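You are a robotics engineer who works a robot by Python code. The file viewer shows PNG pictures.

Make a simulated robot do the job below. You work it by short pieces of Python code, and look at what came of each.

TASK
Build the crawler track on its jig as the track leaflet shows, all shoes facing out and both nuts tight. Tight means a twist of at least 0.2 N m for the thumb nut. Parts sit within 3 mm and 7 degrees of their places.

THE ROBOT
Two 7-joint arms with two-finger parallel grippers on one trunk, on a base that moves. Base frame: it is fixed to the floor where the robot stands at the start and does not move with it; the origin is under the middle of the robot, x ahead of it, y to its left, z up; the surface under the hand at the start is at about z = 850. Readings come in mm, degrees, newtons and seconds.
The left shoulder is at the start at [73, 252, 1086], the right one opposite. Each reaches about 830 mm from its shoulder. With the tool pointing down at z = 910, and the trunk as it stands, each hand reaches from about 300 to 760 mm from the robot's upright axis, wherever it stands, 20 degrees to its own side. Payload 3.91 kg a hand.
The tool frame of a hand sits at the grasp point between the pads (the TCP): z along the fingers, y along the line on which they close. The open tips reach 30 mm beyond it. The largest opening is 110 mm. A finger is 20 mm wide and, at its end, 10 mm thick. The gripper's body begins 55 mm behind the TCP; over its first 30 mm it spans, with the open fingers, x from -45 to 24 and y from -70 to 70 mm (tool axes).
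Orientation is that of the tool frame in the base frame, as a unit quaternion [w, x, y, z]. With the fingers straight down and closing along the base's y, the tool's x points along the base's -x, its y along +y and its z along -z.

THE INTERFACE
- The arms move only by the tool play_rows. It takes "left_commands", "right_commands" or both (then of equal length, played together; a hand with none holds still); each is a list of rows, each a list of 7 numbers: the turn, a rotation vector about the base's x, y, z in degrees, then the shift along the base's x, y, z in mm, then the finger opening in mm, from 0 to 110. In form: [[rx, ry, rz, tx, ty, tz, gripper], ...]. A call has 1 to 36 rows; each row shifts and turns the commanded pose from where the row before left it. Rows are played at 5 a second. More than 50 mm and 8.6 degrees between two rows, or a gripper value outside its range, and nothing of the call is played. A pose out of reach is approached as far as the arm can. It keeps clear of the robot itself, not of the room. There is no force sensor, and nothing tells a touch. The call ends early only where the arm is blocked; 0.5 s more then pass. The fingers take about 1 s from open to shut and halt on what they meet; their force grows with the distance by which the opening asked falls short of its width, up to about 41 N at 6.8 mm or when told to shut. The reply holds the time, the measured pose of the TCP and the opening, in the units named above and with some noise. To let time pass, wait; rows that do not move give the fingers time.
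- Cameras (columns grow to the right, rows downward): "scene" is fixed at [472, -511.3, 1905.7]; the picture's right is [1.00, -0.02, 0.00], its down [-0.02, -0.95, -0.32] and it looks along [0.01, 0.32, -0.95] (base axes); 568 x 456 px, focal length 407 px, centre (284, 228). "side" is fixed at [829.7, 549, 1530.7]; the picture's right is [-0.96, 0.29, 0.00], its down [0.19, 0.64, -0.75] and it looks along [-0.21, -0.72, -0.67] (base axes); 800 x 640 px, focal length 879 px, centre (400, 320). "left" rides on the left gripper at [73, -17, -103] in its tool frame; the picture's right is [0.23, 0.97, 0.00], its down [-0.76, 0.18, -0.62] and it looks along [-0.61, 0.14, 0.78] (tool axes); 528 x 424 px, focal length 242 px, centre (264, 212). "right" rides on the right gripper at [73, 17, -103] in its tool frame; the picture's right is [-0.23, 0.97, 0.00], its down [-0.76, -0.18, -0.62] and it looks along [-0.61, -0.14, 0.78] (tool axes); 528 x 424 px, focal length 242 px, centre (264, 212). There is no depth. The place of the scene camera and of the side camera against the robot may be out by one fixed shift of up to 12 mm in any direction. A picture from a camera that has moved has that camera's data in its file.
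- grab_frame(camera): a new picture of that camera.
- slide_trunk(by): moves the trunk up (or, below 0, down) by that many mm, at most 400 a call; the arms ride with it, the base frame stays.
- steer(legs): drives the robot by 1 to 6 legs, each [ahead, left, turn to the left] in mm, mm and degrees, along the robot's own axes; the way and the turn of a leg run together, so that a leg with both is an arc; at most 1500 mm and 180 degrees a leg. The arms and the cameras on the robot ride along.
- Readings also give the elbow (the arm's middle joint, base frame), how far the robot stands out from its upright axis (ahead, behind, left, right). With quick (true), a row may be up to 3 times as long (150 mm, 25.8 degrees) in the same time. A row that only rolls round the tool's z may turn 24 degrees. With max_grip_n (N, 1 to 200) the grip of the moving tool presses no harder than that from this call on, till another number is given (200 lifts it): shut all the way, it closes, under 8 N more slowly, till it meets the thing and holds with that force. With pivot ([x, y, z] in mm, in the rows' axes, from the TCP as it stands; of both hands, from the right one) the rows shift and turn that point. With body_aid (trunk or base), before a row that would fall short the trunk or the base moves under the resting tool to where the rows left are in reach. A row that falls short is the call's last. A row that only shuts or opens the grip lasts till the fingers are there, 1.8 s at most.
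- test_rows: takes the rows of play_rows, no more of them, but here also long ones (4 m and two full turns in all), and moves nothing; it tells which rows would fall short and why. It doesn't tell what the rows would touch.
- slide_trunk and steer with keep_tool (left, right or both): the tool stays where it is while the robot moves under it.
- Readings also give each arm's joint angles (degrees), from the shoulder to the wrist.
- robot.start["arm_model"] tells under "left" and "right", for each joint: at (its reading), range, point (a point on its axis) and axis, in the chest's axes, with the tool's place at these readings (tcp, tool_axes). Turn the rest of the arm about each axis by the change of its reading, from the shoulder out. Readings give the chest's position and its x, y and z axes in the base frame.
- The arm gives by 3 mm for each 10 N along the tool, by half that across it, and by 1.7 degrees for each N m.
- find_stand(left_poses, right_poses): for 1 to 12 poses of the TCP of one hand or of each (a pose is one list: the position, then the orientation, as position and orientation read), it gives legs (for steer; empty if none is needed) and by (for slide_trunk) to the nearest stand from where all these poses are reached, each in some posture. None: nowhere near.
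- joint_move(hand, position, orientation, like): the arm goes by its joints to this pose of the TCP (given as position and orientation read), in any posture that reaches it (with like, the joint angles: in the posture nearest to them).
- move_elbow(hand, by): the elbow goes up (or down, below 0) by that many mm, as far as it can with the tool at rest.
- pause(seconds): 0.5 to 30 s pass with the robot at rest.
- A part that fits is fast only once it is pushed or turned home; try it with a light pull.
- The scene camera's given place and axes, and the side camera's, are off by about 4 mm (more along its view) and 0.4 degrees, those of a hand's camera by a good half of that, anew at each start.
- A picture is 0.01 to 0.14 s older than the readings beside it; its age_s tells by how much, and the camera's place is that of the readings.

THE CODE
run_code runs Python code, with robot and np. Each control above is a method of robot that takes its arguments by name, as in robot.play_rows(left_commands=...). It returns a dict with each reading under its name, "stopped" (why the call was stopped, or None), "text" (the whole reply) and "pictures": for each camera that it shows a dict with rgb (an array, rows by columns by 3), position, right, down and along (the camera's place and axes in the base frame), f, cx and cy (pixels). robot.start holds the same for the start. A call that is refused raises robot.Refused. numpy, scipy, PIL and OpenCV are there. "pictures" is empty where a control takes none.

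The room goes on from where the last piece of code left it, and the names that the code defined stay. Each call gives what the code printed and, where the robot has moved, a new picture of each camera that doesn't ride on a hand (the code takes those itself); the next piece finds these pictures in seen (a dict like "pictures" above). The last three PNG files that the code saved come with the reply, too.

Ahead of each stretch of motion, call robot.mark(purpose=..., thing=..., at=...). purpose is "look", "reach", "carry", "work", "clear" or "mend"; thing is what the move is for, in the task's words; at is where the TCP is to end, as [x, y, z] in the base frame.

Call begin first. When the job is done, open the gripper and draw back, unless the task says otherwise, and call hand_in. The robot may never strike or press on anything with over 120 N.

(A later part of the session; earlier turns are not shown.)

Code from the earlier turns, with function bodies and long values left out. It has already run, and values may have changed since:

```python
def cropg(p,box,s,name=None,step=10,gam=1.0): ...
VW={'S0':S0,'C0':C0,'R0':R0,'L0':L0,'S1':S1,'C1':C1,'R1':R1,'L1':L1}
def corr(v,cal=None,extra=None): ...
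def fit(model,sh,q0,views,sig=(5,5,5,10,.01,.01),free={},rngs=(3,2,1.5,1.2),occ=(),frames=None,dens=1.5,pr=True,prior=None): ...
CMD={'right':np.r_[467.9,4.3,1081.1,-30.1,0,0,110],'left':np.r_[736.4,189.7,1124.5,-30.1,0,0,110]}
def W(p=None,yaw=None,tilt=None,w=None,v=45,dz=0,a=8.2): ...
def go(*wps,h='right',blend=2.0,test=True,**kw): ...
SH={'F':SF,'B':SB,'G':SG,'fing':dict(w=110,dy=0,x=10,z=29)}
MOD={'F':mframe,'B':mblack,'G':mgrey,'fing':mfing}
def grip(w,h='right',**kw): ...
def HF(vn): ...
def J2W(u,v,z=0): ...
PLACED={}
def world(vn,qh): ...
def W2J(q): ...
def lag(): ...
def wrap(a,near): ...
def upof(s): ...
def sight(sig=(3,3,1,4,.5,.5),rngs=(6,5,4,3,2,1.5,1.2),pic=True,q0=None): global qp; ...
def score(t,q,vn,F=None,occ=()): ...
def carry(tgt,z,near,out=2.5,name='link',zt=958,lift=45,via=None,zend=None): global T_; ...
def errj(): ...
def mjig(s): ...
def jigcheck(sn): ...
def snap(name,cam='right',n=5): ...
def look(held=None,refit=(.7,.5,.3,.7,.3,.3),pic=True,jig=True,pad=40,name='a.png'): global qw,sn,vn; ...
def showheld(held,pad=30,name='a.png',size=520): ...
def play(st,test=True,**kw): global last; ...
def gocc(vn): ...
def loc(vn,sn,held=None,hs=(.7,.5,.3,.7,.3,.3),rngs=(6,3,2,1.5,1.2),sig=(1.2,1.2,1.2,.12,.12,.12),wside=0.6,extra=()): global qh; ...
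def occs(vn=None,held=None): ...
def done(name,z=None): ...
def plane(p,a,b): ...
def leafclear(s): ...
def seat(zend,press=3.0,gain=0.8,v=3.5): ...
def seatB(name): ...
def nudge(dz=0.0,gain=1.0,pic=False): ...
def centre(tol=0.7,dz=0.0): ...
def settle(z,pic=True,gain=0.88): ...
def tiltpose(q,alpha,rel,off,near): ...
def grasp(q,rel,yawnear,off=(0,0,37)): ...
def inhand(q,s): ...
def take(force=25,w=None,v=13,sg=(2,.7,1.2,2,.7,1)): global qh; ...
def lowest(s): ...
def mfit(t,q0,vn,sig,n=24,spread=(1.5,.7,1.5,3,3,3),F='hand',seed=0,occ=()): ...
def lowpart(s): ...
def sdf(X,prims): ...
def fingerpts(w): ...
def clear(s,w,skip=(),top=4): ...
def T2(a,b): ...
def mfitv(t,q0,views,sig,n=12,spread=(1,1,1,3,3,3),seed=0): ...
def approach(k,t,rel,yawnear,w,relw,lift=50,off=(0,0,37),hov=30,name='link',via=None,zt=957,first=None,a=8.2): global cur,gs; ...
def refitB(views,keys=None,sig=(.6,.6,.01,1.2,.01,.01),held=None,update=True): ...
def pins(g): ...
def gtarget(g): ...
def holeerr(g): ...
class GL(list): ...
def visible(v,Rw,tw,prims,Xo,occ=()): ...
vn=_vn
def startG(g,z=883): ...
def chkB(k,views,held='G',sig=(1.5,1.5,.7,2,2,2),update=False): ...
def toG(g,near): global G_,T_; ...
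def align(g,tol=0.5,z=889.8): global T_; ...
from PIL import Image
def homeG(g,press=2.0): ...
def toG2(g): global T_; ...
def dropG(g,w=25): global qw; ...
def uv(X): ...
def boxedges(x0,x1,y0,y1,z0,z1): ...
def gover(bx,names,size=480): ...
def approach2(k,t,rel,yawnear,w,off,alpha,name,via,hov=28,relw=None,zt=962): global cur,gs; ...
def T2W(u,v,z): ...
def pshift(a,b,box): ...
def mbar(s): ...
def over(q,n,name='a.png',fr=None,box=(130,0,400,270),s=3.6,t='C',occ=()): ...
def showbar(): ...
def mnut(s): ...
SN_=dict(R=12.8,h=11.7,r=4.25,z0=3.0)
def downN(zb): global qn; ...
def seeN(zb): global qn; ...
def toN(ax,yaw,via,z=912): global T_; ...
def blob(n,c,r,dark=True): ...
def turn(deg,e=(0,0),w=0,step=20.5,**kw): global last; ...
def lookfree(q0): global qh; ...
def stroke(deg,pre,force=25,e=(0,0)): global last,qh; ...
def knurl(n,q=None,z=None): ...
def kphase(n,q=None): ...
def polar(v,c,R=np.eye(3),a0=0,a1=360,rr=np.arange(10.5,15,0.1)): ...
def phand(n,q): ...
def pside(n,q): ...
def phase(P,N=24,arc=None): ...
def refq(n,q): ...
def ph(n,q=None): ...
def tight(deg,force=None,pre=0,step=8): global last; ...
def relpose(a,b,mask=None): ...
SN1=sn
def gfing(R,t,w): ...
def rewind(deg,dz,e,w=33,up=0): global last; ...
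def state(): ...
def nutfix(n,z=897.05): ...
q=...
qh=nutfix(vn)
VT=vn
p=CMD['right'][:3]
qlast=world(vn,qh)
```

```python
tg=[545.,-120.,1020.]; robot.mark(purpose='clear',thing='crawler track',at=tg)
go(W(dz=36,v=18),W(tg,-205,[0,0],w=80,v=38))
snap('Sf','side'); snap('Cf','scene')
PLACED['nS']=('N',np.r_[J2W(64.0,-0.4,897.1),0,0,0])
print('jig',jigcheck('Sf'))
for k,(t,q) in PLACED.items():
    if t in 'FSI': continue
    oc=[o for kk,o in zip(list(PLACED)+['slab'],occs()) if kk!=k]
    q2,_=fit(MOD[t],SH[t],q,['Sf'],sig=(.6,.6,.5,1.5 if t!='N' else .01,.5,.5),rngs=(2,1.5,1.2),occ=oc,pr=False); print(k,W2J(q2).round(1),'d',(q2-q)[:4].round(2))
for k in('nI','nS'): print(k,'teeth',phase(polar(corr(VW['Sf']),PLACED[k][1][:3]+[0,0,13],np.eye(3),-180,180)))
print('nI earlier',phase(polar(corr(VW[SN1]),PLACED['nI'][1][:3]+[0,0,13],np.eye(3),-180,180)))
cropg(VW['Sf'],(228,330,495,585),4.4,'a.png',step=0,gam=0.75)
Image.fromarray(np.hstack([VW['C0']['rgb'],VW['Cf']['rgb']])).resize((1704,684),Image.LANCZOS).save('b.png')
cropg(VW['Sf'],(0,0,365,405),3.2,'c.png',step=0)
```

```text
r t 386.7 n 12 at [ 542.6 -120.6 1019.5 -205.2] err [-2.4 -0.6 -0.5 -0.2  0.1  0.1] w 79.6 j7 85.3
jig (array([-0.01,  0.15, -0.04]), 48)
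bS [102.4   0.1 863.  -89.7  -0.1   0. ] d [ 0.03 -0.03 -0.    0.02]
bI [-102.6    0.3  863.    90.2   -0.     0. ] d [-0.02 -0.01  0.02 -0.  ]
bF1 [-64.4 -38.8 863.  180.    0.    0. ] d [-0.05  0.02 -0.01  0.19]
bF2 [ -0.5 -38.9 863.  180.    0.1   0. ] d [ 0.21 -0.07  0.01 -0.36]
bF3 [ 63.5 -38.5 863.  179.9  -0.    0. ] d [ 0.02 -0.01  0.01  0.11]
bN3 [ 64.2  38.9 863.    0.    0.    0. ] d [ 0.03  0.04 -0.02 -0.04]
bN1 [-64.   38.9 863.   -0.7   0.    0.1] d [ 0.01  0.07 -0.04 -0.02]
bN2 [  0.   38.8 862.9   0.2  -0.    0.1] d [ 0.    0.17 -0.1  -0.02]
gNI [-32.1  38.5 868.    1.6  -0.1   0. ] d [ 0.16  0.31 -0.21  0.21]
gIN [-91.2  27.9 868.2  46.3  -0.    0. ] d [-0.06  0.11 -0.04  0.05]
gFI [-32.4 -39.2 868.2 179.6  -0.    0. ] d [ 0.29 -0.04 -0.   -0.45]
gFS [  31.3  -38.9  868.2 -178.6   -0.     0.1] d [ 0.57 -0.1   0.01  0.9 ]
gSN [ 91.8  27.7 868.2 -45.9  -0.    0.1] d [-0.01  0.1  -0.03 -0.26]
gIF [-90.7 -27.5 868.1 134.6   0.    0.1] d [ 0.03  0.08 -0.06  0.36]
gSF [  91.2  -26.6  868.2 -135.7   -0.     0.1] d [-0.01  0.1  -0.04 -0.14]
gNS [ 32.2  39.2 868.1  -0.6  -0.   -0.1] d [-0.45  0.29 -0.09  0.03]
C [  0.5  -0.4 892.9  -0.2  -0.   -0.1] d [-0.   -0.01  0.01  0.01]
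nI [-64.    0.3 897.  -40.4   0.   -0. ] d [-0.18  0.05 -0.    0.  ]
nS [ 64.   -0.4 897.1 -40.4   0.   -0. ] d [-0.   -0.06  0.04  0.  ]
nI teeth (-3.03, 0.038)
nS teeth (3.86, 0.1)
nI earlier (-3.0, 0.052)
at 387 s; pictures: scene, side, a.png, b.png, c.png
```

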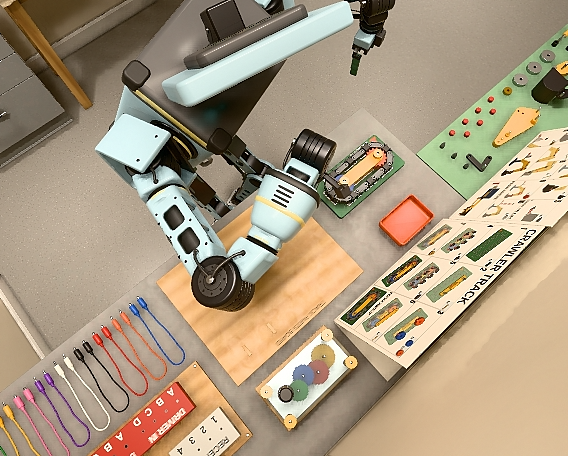

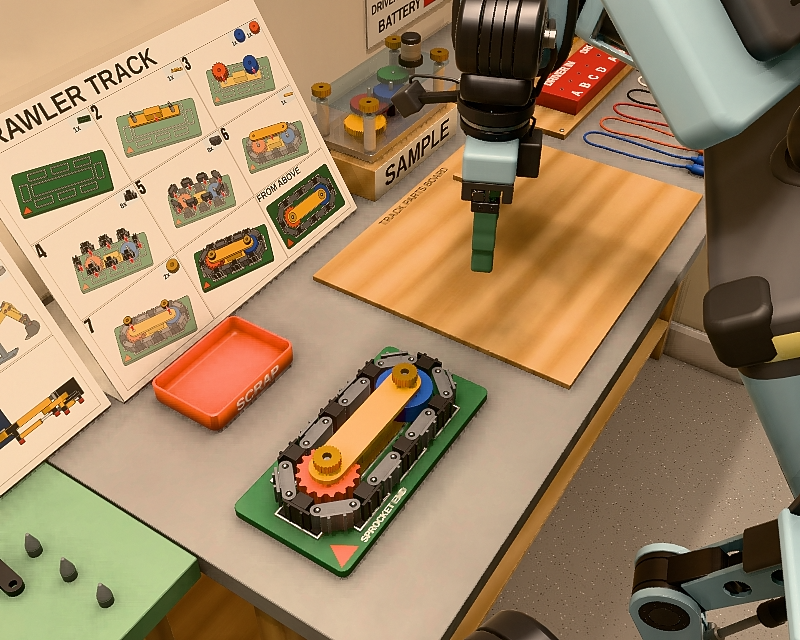

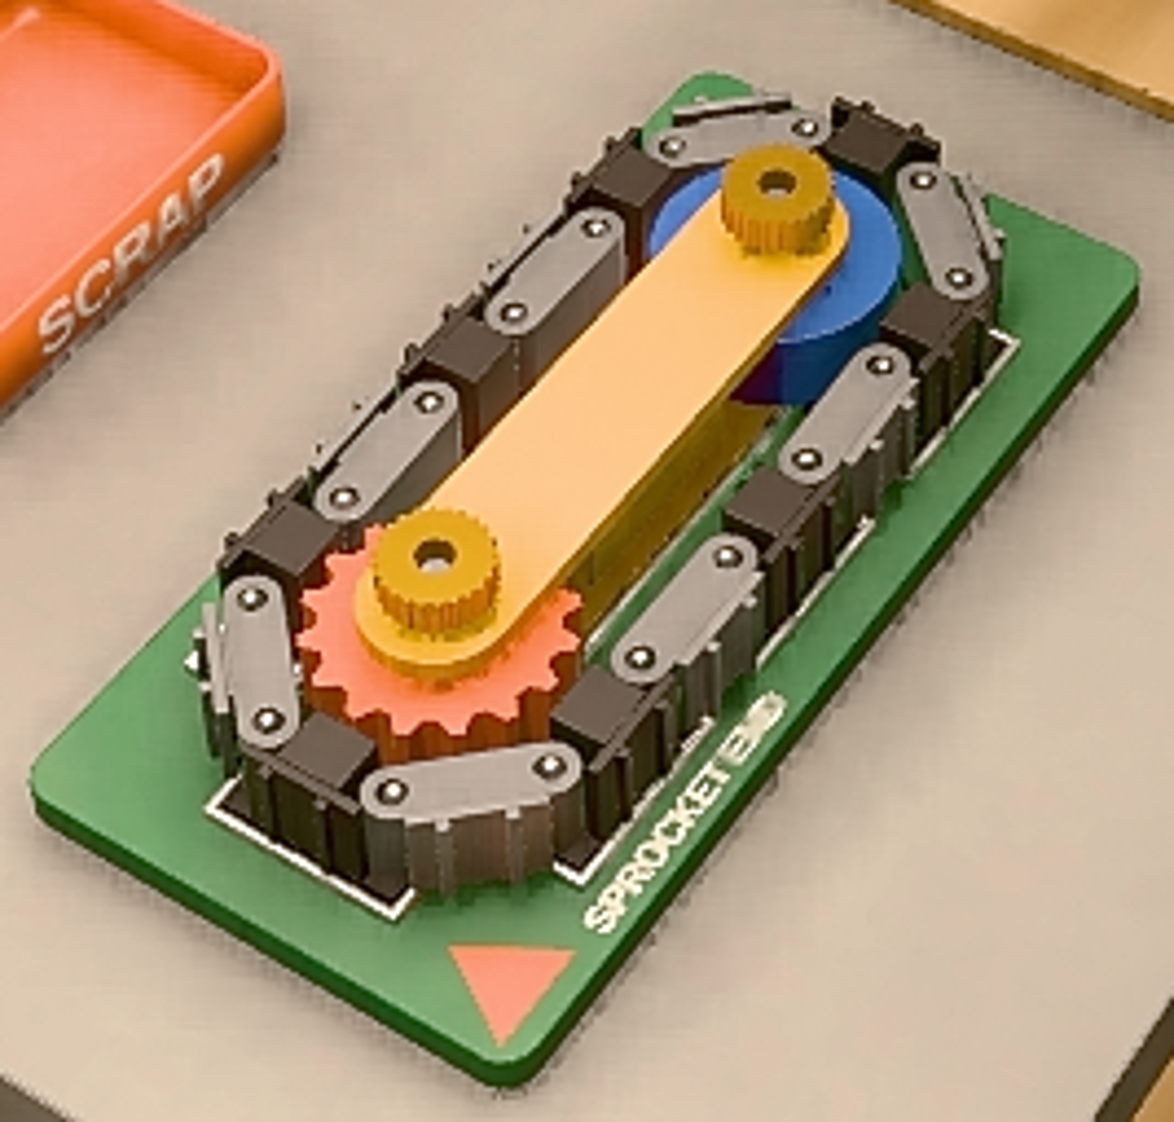

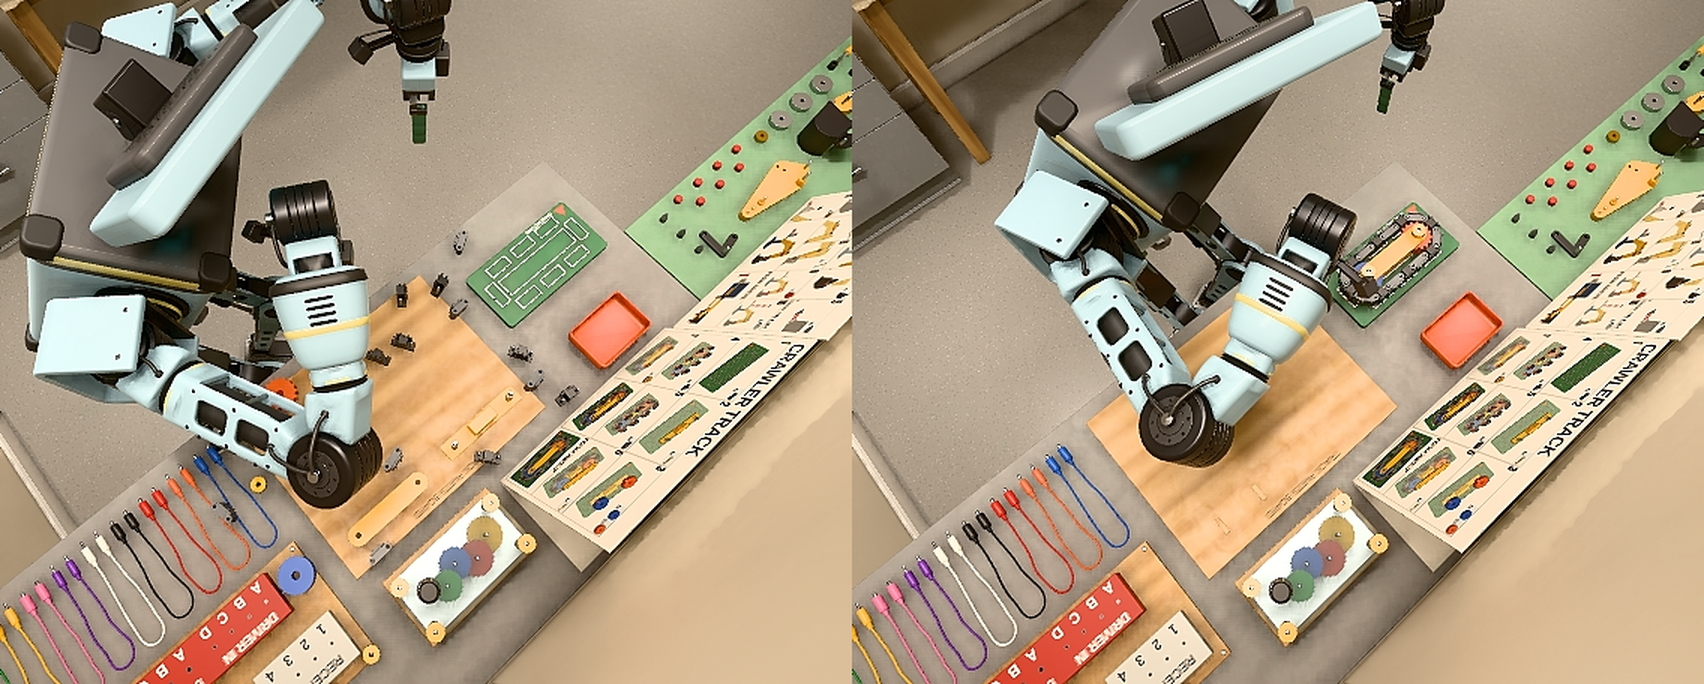

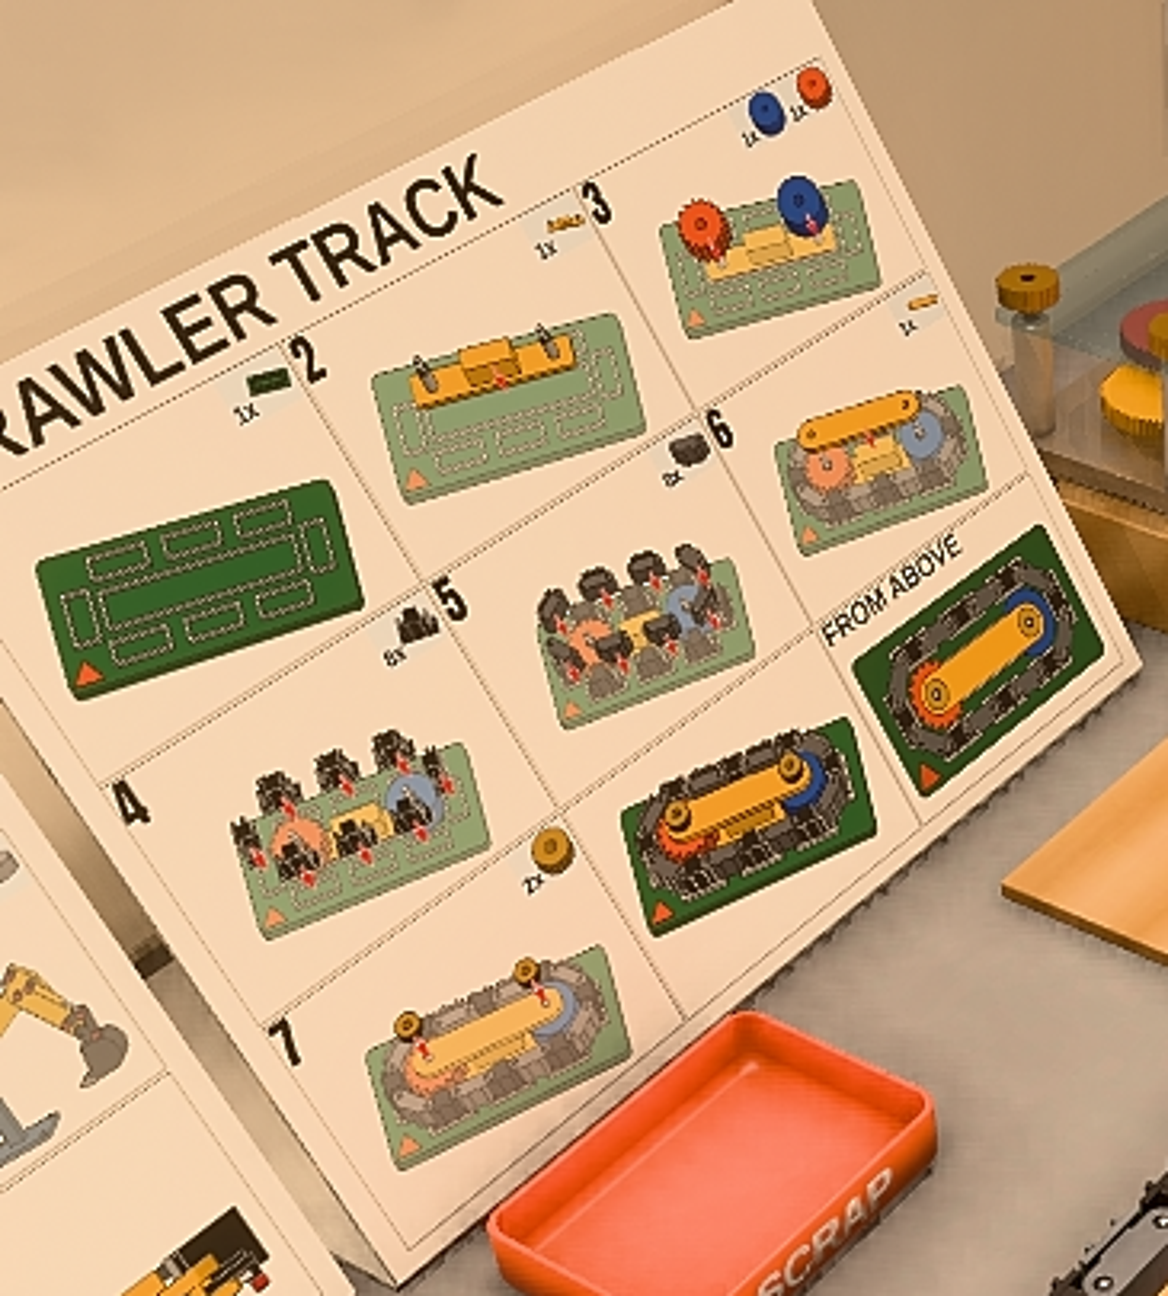

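Request:
hand_in()

```text
Handed in.
```

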